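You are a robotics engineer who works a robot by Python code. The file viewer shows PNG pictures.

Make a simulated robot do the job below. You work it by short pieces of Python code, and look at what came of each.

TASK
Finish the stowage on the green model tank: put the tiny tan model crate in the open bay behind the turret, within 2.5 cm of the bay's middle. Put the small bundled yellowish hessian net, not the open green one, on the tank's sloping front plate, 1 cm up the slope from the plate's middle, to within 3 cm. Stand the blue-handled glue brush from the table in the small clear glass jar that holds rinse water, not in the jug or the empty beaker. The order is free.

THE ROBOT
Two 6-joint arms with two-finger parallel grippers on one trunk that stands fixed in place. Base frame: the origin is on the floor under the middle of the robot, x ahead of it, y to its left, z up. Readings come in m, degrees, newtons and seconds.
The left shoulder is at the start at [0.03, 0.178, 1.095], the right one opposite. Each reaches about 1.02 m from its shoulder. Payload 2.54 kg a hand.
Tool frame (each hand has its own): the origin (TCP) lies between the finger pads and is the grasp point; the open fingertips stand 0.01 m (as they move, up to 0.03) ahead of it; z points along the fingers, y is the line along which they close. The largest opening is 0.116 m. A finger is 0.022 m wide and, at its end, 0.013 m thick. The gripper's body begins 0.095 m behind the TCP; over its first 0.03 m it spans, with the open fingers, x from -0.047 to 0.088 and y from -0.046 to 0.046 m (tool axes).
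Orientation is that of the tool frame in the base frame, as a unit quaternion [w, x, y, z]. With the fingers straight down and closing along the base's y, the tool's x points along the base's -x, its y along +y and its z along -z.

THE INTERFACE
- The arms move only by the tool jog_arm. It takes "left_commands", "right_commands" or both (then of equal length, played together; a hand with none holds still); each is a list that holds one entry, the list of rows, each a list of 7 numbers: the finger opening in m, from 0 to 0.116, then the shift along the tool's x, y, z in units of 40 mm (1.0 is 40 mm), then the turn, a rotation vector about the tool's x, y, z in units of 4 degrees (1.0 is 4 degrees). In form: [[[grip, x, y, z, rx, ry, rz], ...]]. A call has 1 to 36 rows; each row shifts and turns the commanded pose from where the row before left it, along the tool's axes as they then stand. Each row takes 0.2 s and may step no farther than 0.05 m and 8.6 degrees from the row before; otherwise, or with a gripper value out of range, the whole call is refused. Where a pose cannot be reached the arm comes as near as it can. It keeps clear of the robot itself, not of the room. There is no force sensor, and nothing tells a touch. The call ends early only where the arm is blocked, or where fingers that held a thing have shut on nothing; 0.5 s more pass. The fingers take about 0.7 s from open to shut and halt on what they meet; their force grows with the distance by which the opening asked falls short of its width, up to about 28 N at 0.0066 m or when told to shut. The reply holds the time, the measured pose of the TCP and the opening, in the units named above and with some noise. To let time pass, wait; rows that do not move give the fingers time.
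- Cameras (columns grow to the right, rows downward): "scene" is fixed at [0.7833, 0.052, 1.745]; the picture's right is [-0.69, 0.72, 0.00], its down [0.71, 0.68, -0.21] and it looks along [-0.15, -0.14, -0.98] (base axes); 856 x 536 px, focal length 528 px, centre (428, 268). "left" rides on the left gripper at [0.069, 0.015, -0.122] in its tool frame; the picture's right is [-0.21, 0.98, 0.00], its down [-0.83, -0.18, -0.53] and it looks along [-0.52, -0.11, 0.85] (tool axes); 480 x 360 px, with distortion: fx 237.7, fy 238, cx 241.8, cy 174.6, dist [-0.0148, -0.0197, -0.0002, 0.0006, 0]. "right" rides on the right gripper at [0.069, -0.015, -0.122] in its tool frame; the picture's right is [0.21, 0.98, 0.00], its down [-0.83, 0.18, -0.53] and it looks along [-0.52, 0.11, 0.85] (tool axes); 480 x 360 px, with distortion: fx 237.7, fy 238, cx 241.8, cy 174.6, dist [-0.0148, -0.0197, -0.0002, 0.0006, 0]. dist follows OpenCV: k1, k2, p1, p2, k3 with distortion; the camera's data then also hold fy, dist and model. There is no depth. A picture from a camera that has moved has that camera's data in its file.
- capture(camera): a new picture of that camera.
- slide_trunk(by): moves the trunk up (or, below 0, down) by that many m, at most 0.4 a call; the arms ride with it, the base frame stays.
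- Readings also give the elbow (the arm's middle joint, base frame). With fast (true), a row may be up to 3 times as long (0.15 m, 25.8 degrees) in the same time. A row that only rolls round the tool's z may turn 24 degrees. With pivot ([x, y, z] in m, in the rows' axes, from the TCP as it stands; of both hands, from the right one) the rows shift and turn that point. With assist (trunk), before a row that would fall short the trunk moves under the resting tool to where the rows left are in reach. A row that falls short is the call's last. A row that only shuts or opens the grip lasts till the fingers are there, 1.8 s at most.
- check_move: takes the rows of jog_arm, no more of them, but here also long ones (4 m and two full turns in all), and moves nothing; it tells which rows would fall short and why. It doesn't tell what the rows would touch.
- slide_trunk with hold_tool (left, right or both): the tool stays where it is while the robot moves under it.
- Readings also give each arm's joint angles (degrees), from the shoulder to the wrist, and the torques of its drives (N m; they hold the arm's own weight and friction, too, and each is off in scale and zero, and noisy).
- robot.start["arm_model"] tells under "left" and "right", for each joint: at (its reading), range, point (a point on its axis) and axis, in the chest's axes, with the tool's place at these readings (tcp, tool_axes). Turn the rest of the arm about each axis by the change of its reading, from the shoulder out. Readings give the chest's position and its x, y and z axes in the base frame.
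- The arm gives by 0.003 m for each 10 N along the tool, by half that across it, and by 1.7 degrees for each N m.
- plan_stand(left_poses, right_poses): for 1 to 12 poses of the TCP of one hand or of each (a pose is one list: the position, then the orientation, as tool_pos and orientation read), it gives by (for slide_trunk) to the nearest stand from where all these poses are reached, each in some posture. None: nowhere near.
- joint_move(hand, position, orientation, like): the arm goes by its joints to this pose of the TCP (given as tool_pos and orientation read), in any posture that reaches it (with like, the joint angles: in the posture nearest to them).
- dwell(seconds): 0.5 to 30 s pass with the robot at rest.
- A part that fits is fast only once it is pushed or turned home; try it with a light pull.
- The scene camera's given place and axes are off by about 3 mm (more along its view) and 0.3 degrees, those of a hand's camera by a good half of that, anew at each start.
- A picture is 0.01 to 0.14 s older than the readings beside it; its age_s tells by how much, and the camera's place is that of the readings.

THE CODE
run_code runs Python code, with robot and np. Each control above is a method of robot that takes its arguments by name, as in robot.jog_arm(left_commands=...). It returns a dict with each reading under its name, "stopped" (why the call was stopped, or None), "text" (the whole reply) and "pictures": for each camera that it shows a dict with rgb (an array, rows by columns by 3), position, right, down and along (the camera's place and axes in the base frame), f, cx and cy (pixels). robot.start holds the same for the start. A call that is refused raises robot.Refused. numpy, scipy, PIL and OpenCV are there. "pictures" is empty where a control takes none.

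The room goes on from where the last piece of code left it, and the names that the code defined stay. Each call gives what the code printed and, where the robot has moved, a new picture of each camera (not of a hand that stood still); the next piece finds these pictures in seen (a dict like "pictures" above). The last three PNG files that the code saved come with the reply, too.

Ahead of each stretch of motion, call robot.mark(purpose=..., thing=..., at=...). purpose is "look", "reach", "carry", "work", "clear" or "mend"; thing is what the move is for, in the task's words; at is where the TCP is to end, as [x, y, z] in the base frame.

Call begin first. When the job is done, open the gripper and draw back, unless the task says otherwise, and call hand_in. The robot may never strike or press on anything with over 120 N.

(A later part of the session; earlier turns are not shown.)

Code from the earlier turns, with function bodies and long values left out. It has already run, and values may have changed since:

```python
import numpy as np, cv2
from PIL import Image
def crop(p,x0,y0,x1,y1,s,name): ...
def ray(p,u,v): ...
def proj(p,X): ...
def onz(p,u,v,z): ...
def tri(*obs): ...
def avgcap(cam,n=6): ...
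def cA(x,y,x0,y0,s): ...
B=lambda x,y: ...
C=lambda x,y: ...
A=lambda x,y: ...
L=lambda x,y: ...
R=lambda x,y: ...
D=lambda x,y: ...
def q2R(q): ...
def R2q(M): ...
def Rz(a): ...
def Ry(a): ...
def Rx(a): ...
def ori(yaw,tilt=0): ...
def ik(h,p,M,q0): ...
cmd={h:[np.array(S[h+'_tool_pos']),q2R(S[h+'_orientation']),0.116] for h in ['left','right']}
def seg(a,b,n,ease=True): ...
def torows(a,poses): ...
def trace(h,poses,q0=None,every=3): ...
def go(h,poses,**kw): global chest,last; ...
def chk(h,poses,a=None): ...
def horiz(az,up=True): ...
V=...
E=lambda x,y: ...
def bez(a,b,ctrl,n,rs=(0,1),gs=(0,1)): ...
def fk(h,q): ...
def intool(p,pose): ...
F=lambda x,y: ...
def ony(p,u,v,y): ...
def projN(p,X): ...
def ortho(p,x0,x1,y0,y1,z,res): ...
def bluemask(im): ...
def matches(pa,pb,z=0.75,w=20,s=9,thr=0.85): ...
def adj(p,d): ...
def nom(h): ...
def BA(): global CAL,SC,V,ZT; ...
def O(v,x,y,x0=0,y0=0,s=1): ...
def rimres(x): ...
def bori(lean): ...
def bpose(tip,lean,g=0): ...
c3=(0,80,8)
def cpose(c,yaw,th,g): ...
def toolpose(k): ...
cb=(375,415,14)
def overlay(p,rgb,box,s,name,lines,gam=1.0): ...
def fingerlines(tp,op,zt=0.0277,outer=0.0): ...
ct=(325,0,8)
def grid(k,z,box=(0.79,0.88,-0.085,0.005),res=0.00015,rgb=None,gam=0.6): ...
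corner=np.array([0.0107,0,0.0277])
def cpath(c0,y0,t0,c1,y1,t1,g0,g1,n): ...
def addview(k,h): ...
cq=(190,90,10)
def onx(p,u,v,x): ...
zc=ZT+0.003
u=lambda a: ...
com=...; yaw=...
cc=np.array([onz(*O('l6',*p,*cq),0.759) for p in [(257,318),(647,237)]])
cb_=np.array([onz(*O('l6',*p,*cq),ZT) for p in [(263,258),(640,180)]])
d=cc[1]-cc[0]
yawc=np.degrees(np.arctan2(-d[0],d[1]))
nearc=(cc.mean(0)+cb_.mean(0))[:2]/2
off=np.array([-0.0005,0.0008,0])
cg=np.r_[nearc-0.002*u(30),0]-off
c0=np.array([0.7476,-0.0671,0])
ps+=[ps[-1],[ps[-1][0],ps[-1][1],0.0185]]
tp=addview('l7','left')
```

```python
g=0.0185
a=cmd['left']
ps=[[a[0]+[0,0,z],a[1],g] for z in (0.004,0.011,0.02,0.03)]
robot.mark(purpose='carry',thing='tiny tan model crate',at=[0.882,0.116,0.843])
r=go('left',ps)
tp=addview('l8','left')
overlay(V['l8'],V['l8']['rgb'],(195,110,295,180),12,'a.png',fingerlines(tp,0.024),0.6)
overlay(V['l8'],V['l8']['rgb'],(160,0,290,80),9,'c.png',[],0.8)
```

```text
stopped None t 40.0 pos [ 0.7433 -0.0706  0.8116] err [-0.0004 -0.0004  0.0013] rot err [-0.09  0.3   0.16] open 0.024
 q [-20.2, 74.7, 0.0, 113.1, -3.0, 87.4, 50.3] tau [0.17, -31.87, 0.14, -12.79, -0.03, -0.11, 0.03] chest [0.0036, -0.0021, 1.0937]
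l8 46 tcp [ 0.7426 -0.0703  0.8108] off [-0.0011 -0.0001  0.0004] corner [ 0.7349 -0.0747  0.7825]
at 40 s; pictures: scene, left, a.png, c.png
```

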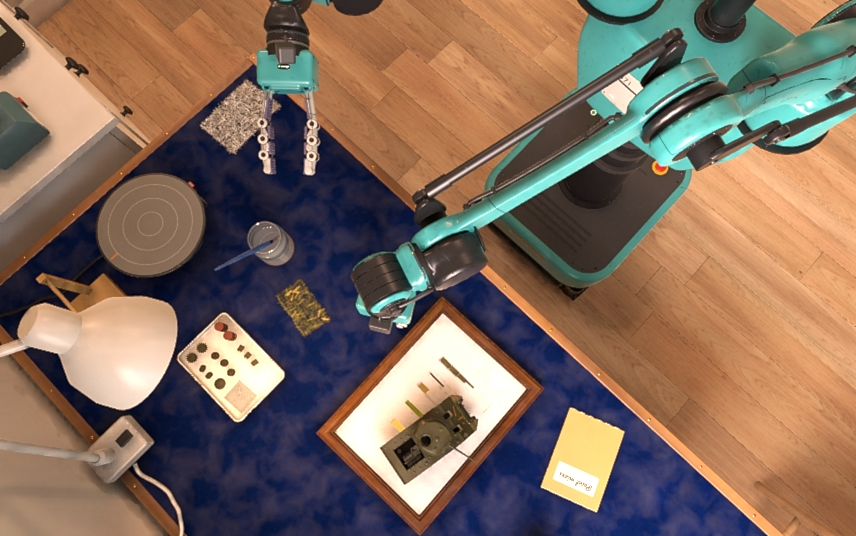

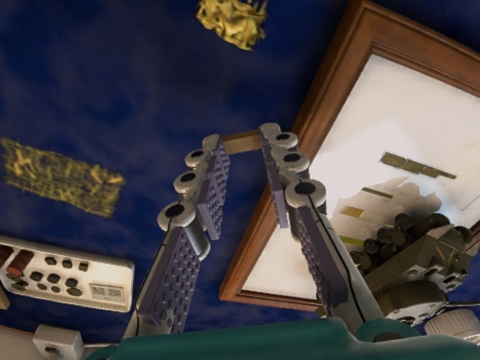

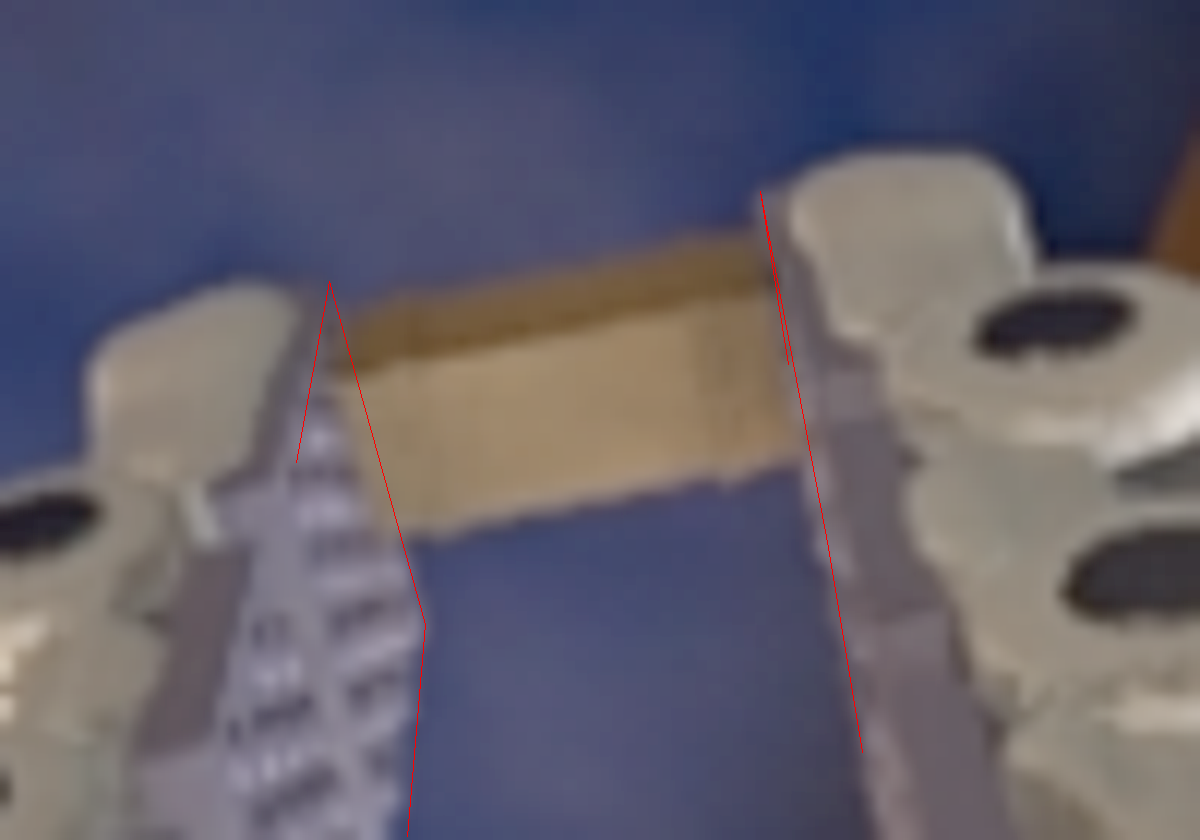

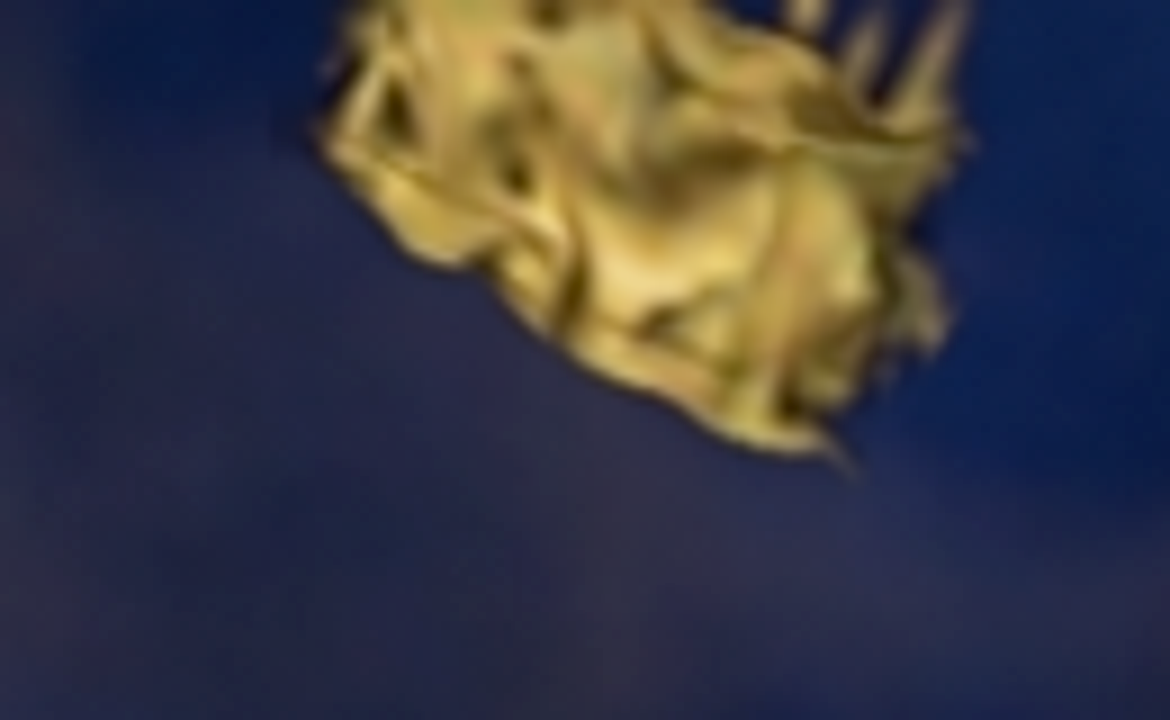

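```python
cB=np.array([0.8838,0.1175,0.8145])
Hb=cpose(cB+[0.001,0,0.02],-11,23,g)
a=cmd['left']
ps=bez(a,Hb,[a[0]+[0.01,0.01,0.07],Hb[0]+[-0.003,-0.045,0.055]],14,rs=(0,0.8))
for p,M,_ in ps: print((p+M@corner).round(3))
chk('left',ps+[cpose(cB,-11,23,g)]);trace('left',ps+[cpose(cB,-11,23,g)])
assert 'every row' in robot.check_move(left_commands=[torows(cmd['left'],ps+[cpose(cB,-11,23,g)])])['text']
r=go('left',ps)
tp=addview('l9','left');addview('r11','right');s8=avgcap('scene')
overlay(V['l9'],V['l9']['rgb'],(165,50,315,180),8,'a.png',[],0.6)
overlay(V['r11'],V['r11']['rgb'],(120,10,195,70),15,'b.png',[],0.7)
overlay(SC,s8['rgb'],(370,415,450,495),12,'c.png',[],0.7)
```

```text
[ 0.738 -0.072  0.791]
[ 0.743 -0.067  0.801]
[ 0.751 -0.059  0.813]
[ 0.763 -0.047  0.826]
[ 0.778 -0.031  0.837]
[ 0.795 -0.012  0.847]
[0.814 0.01  0.855]
[0.832 0.032 0.859]
[0.849 0.053 0.861]
[0.864 0.072 0.859]
[0.874 0.089 0.854]
[0.88  0.102 0.848]
[0.884 0.111 0.841]
[0.885 0.118 0.834]
max step 0.028403290513681127 5.00359383555624 15
every row is in reach
0 [ 0.746 -0.068  0.819] [-20.  74.   0. 113.  -3.  87.  48.] 0.0
3 [ 0.768 -0.044  0.855] [-18.  69.   0. 113.  -4.  81.  36.] 0.0
6 [0.816 0.011 0.884] [-13.  68.   0. 109.  -3.  74.  18.] 0.0
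9 [0.863 0.073 0.889] [ -7.  71.  -0. 107.   1.  68.  -2.] 0.0
12 [0.883 0.111 0.871] [ -4.  76.   0. 105.   3.  67.  -8.] 0.0
14 [0.883 0.118 0.844] [ -3.  79.   0. 107.   3.  67.  -9.] 0.0
stopped None t 43.2 pos [0.8855 0.1175 0.8641] err [ 0.0017 -0.0002 -0.0001] rot err [0.11 0.05 0.13] open 0.024
 q [-3.1, 75.6, 0.0, 105.9, 3.3, 66.9, -8.4] tau [-0.22, -32.37, -0.06, -13.33, 0.09, -0.74, 0.05] chest [0.0053, -0.0014, 1.0928]
l9 46 tcp [0.8837 0.1176 0.8647] off [-0.0001 -0.0001  0.0005] corner [0.8848 0.1174 0.835 ]
r11 173 tcp [ 0.6803 -0.3379  0.9813] off [0.0003 0.0021 0.0013] corner [ 0.7023 -0.3179  0.9819]
at 43 s; pictures: scene, left, a.png, b.png, c.png
```

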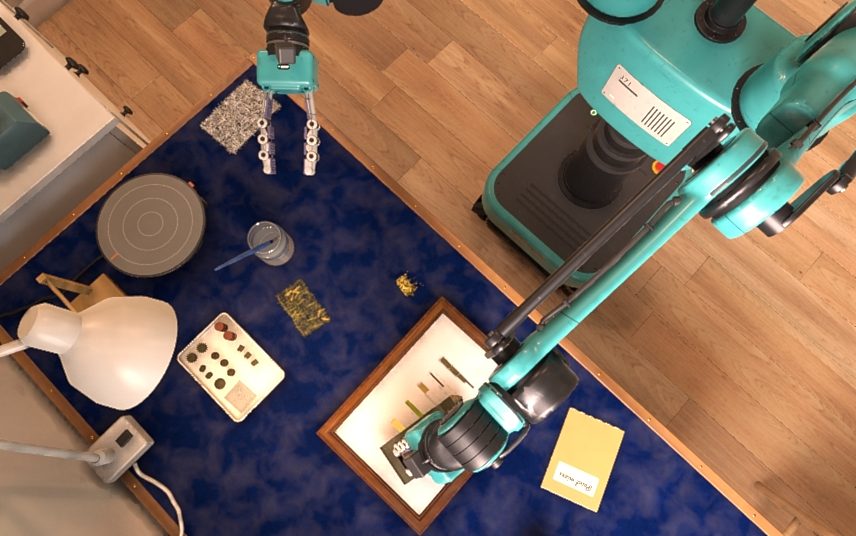

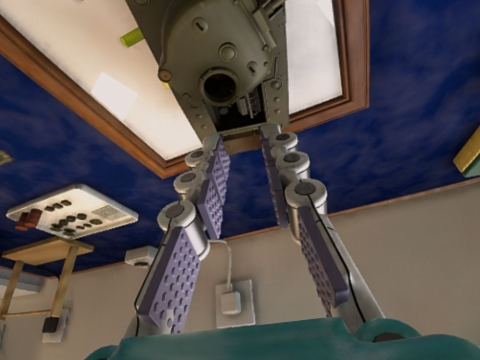

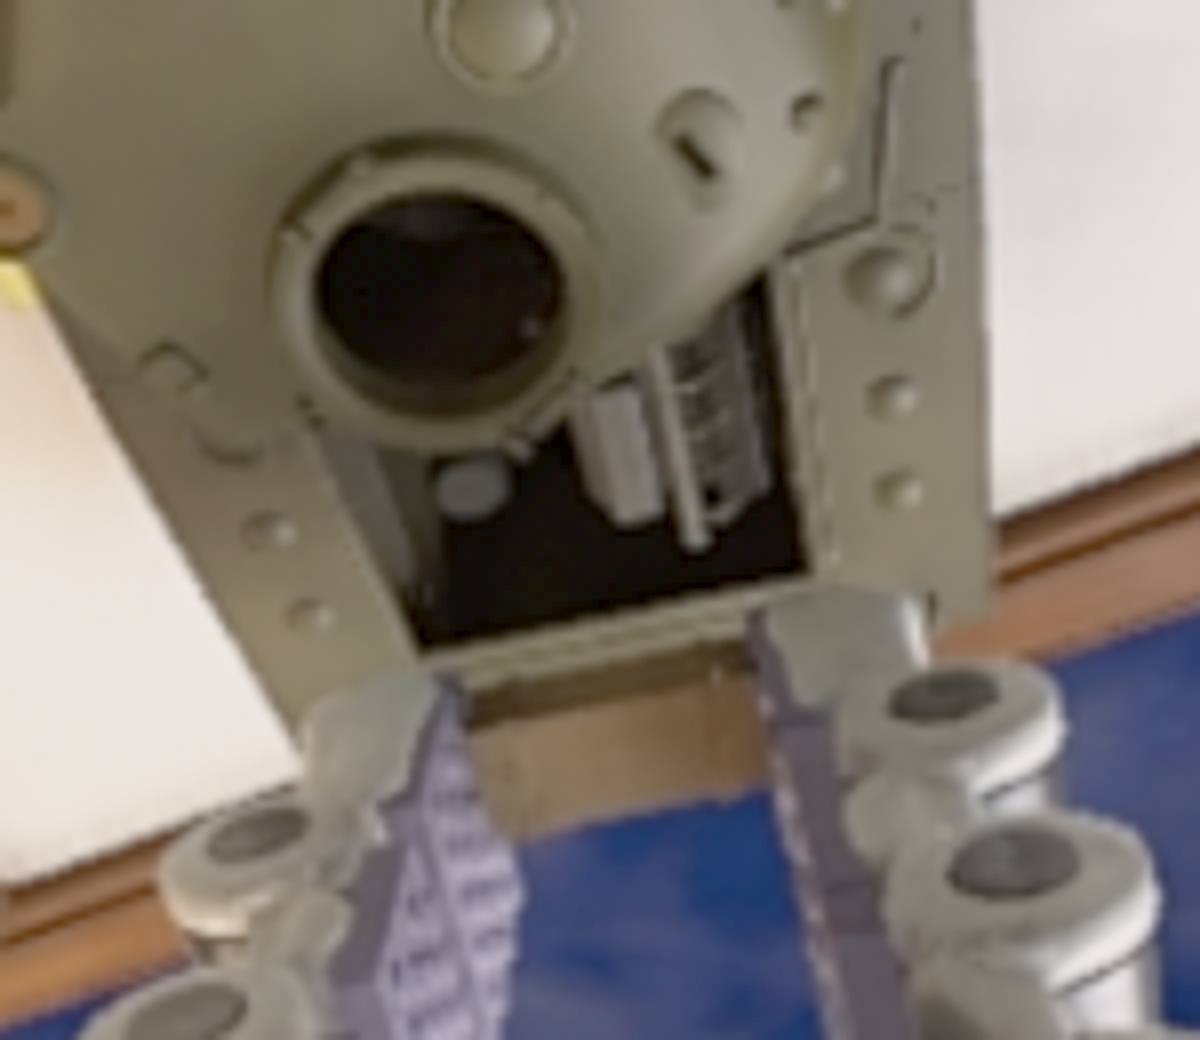

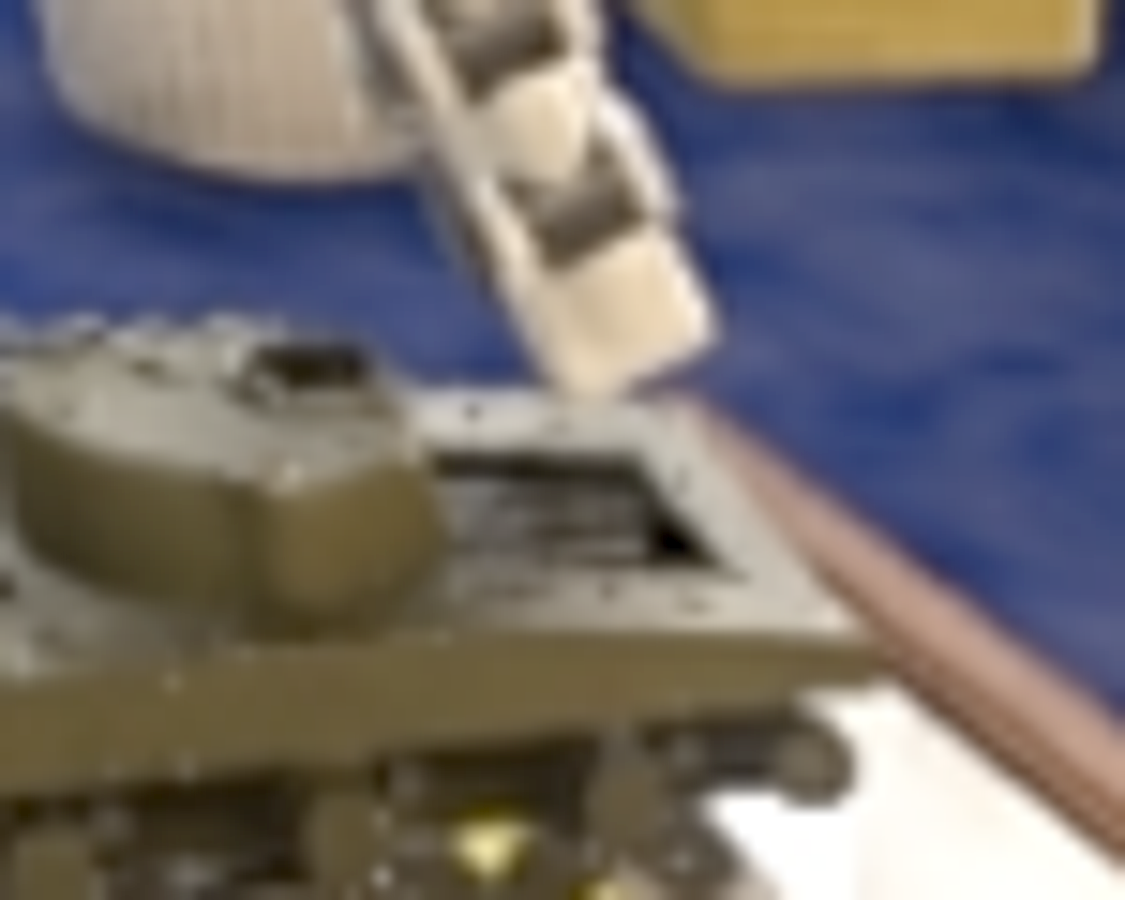

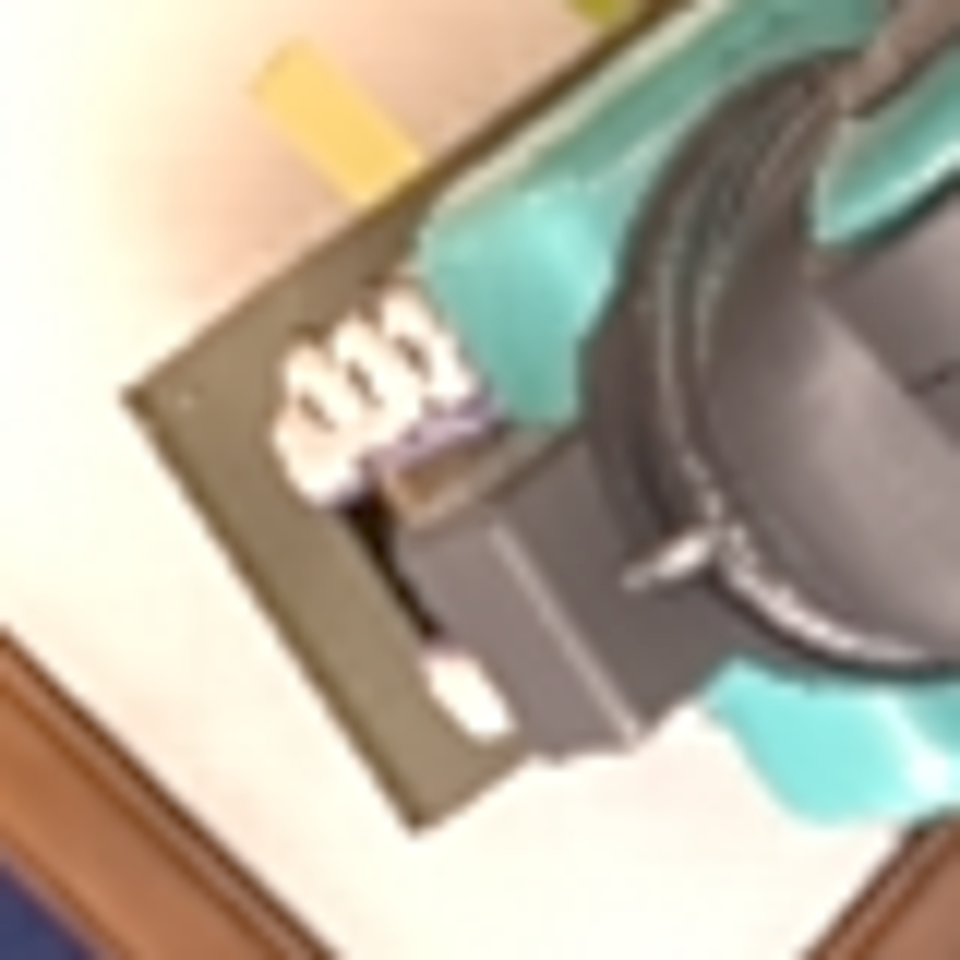

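```python
c9=(165,50,8)
bR=tri(O('s',262,494,*cb),O('r3',180,268,*c3),O('l3',290,720,*ct),O('l9',418,655,*c9));bL=tri(O('s',445,773,*cb),O('r3',100,198,*c3),O('l3',650,670,*ct),O('l9',808,570,*c9))
print(bR,bL)
print(onz(*O('l9',418,655,*c9),0.8095),onz(*O('l9',808,570,*c9),0.8095))
print('bolts',tri(O('l3',280,573,*ct),O('l9',268,528,*c9)),tri(O('l3',238,667,*ct),O('l9',310,615,*c9)),tri(O('l3',857,498,*ct),O('l9',890,396,*c9)),tri(O('l3',785,596,*ct),O('l9',897,490,*c9)))
assert abs(bR[0][2]-0.8095)<0.0015 and abs(bL[0][2]-0.809)<0.0015
cB=np.array([0.8832,0.1188,0.8143])
T=cpose(cB,-11,23,g)
r=go('left',seg(cmd['left'],T,4))
tp=addview('l10','left');addview('r12','right')
overlay(V['l10'],V['l10']['rgb'],(165,70,315,190),8,'a.png',[],0.6)
overlay(V['r12'],V['r12']['rgb'],(120,10,195,70),15,'b.png',[],0.7)
```

```text
(array([0.9021, 0.0922, 0.8093]), [0.0004, 0.0006, 0.0001, 0.0001]) (array([0.9101, 0.1307, 0.8083]), [0.0005, 0.0005, 0.0, 0.0004])
[0.9019 0.0924 0.8095] [0.9089 0.1312 0.8095]
bolts (array([0.8804, 0.0881, 0.811 ]), [0.0002, 0.0002]) (array([0.8921, 0.0857, 0.8099]), [0.0, 0.0]) (array([0.8913, 0.1442, 0.8109]), [0.0, 0.0]) (array([0.9033, 0.1418, 0.8094]), [0.0001, 0.0001])
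stopped None t 44.6 pos [0.8831 0.1182 0.8442] err [ 0.0009 -0.0008  0.0002] rot err [0.11 0.05 0.13] open 0.024
 q [-3.0, 77.0, 0.0, 108.0, 3.4, 66.9, -8.5] tau [-0.09, -33.0, 0.13, -13.46, 0.13, -0.87, 0.06] chest [0.0052, -0.0014, 1.0929]
l10 33 tcp [0.8819 0.1189 0.8445] off [-0.0003 -0.0001  0.0005] corner [0.883  0.1187 0.8149]
r12 176 tcp [ 0.6802 -0.338   0.9814] off [0.0002 0.002  0.0014] corner [ 0.7023 -0.3181  0.982 ]
at 45 s; pictures: scene, left, a.png, b.png
```

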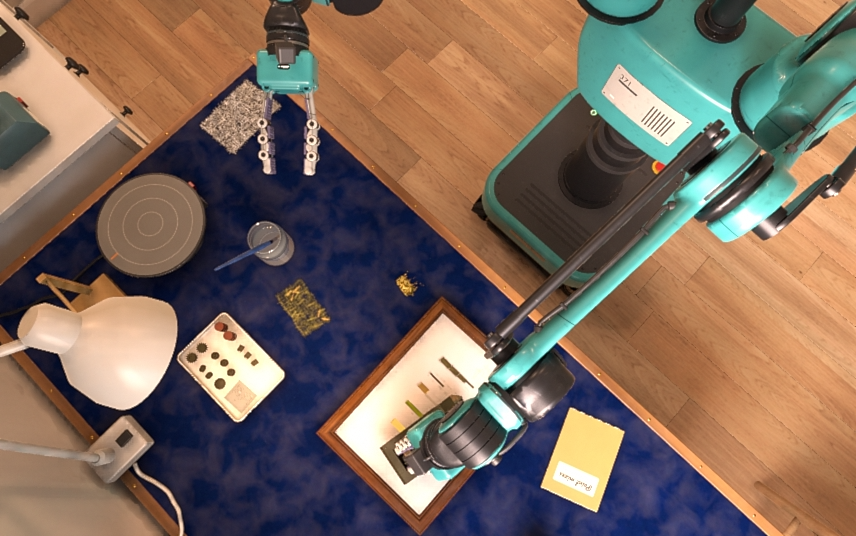

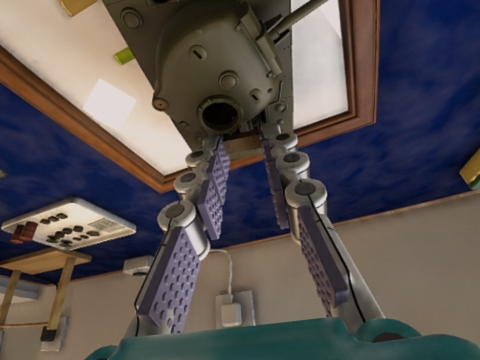

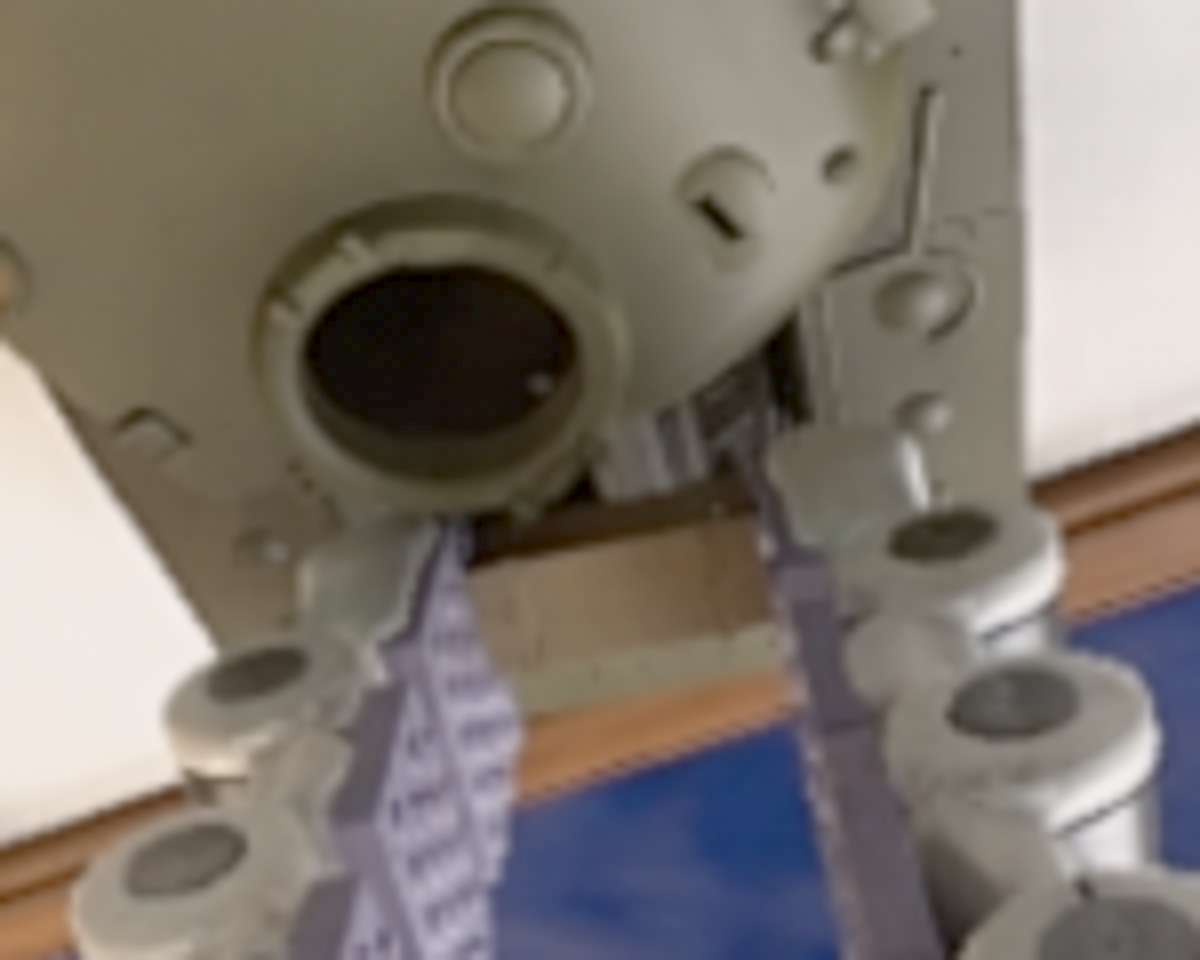

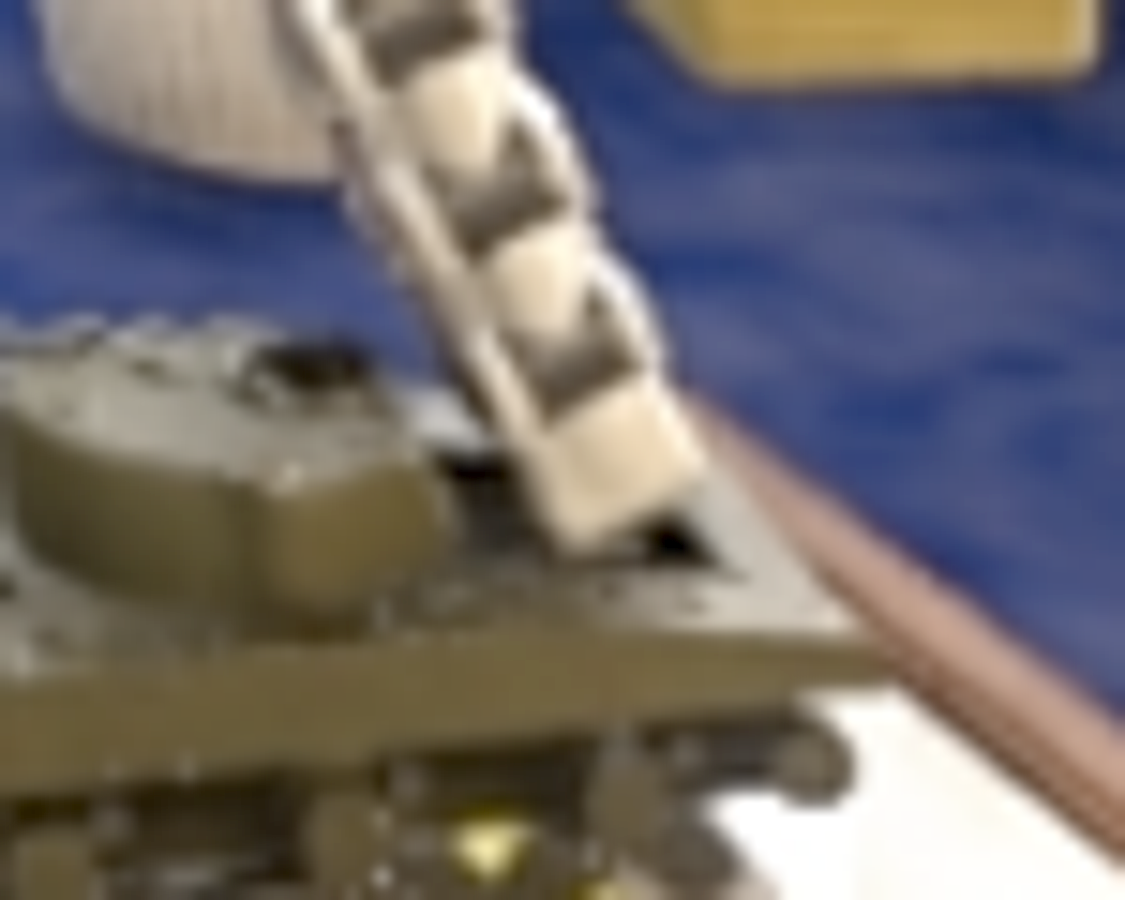

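```python
T=cpose(cB-[0,0,0.0018],-11,23,g)
r=go('left',[T,T,[T[0],T[1],0.030]])
up=[[T[0]+[0,0,z],T[1],0.030+z*0.3] for z in (0.007,0.02,0.035,0.05)]
robot.mark(purpose='clear',thing='tiny tan model crate',at=list(map(float,up[-1][0])))
r=go('left',up)
tp=addview('l11','left');addview('r13','right')
overlay(V['l11'],V['l11']['rgb'],(165,20,315,140),8,'a.png',[],0.6)
overlay(V['r13'],V['r13']['rgb'],(120,10,195,70),15,'b.png',[],0.7)
bx=(0.645,0.715,-0.135,-0.06)
Image.fromarray(np.vstack([np.hstack([grid('l8',0.757,bx),grid('s',0.757,bx,rgb=s8['rgb'])]),np.hstack([grid('r0',0.757,bx),grid('r13',0.757,bx)])])).save('c.png')
```

```text
stopped None t 45.4 pos [0.8829 0.1195 0.8414] err [ 0.0007  0.0005 -0.0008] rot err [ 0.1  -0.08  0.13] open 0.03
 q [-3.1, 77.3, 0.0, 108.0, 3.3, 67.0, -8.4] tau [-0.46, -31.99, -0.07, -13.58, 0.27, -0.68, 0.04] chest [0.005, -0.0014, 1.0929]
stopped None t 46.8 pos [0.8835 0.1188 0.8936] err [ 0.0013 -0.0002  0.0014] rot err [0.12 0.17 0.13] open 0.0452
 q [-3.1, 73.2, 0.0, 103.2, 3.2, 67.2, -8.5] tau [-0.3, -33.08, 0.4, -14.18, 0.18, -0.95, 0.01] chest [0.0051, -0.0015, 1.0928]
l11 52 tcp [0.8828 0.1189 0.8922] off [ 0.0005 -0.0001 -0.    ] corner [0.8836 0.1188 0.8625]
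r13 174 tcp [ 0.6801 -0.338   0.9814] off [0.0001 0.002  0.0014] corner [ 0.7021 -0.318   0.982 ]
at 47 s; pictures: scene, left, a.png, b.png, c.png
```

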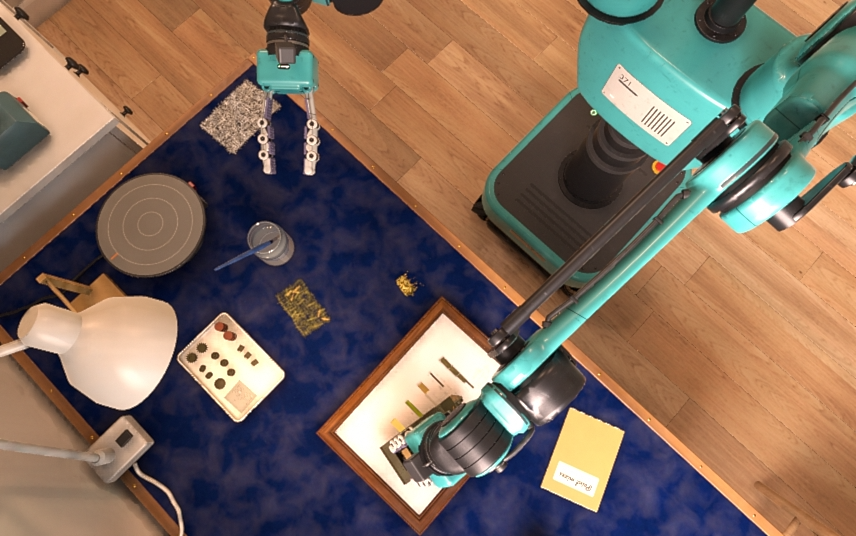

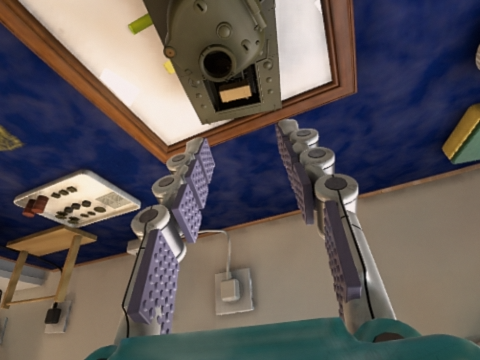

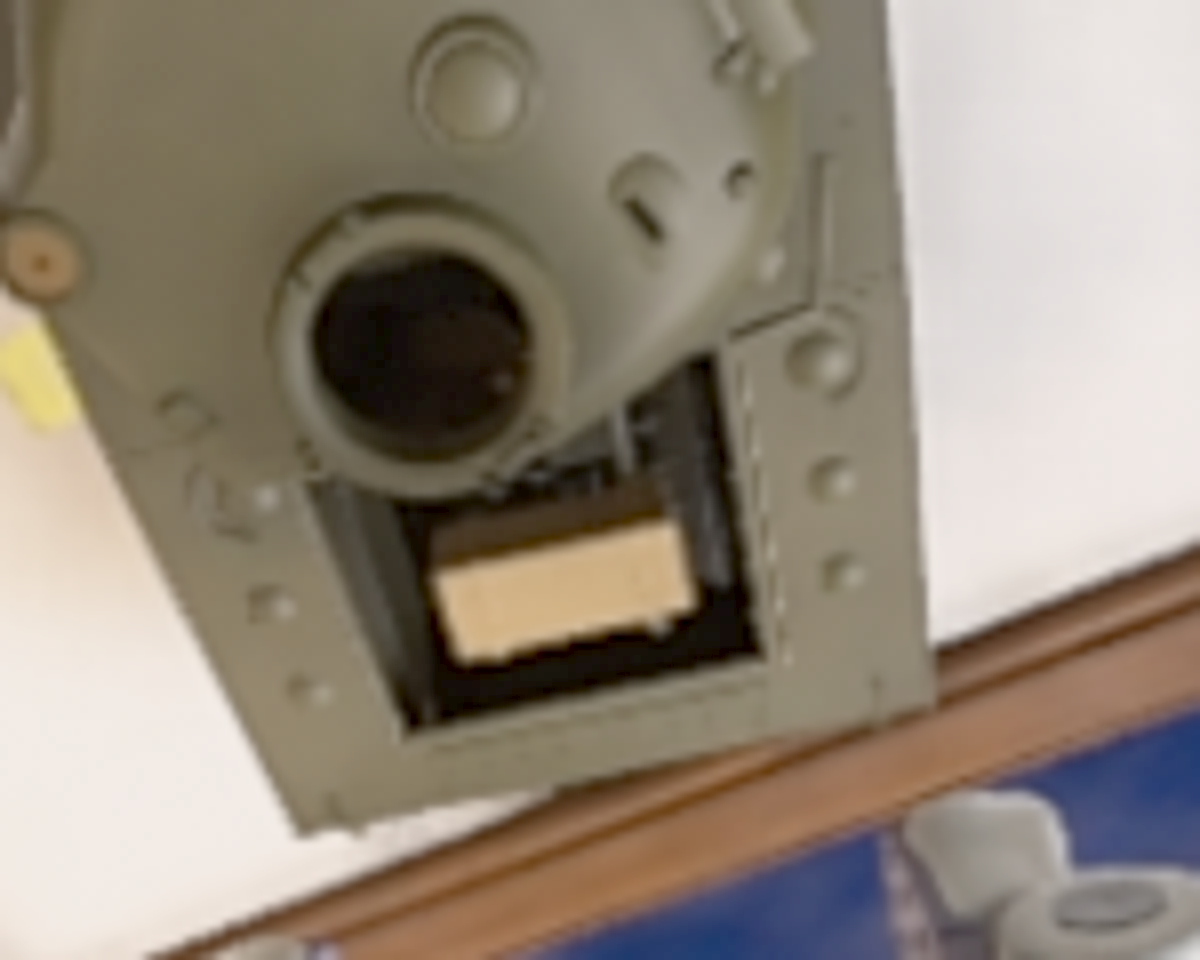

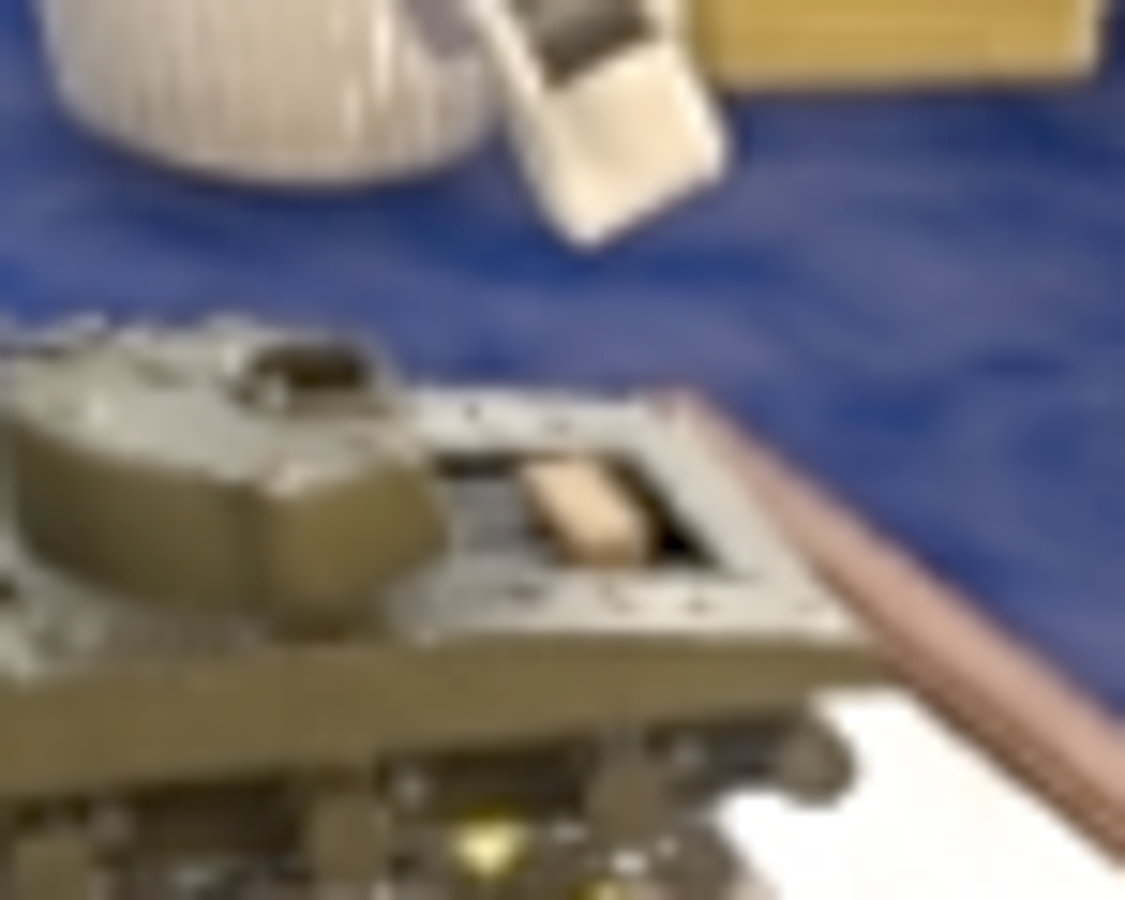

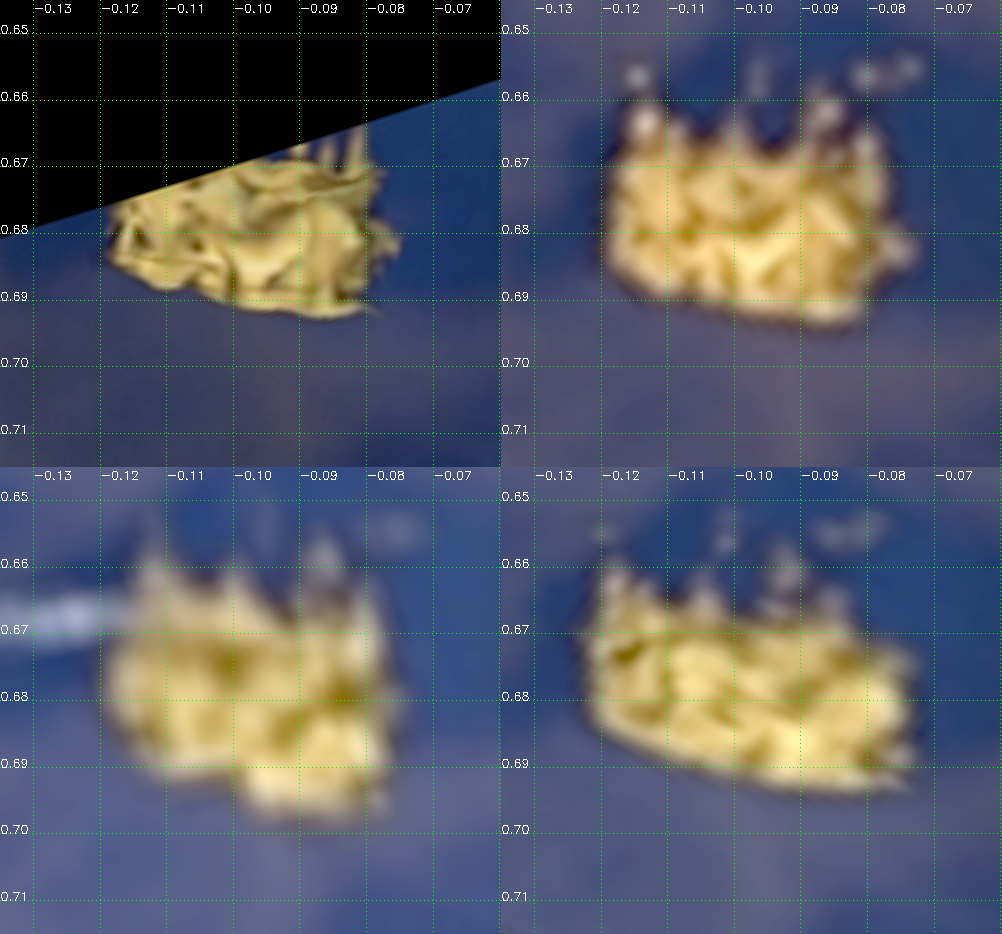

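```python
print('crate top',tri(O('l11',563,590,165,20,8),O('r13',585,497,120,10,15)))
Np=[np.array([0.679,-0.099,0.815]),ori(-8,0),0.058]
a=cmd['left']
ps=bez(a,Np,[a[0]+[-0.04,-0.04,0.03],Np[0]+[0.005,0.005,0.09]],13)
for p,M,_ in ps: print((p+M@corner).round(3))
chk('left',ps)
robot.mark(purpose='reach',thing='small bundled yellowish hessian net',at=[0.679,-0.099,0.78])
r=go('left',ps)
tp=addview('l12','left');s9=avgcap('scene')
overlay(V['l12'],V['l12']['rgb'],(170,80,320,190),8,'a.png',fingerlines(tp,0.058,0.0245),0.7)
overlay(V['l8'],V['l8']['rgb'],(385,210,480,320),11,'b.png',[],0.55)
overlay(SC,s9['rgb'],(370,380,490,495),9,'c.png',[],0.7)
```

```text
crate top (array([0.8914, 0.1155, 0.8121]), [0.0002, 0.0002])
[0.876 0.112 0.866]
[0.865 0.102 0.871]
[0.849 0.086 0.874]
[0.828 0.065 0.876]
[0.803 0.039 0.876]
[0.776 0.012 0.872]
[ 0.749 -0.016  0.866]
[ 0.724 -0.042  0.856]
[ 0.703 -0.064  0.843]
[ 0.687 -0.08   0.829]
[ 0.676 -0.09   0.814]
[ 0.671 -0.096  0.799]
[ 0.668 -0.098  0.787]
max step 0.03886454296100674 2.2273815438333986 13
every row is in reach
stopped None t 49.9 pos [ 0.6813 -0.1007  0.8148] err [ 0.0023 -0.0017 -0.0002] rot err [-0.24 -0.1  -0.15] open 0.0566
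 q [-23.1, 66.6, 0.0, 121.7, 0.1, 89.6, 14.9] tau [-0.06, -29.52, -0.09, -11.97, 0.18, 0.04, 0.03] chest [0.0041, -0.0026, 1.0937]
l12 97 tcp [ 0.68   -0.0997  0.8152] off [ 0.001  -0.0007  0.0002] corner [ 0.6695 -0.0982  0.7874]
at 50 s; pictures: scene, left, a.png, b.png, c.png
```

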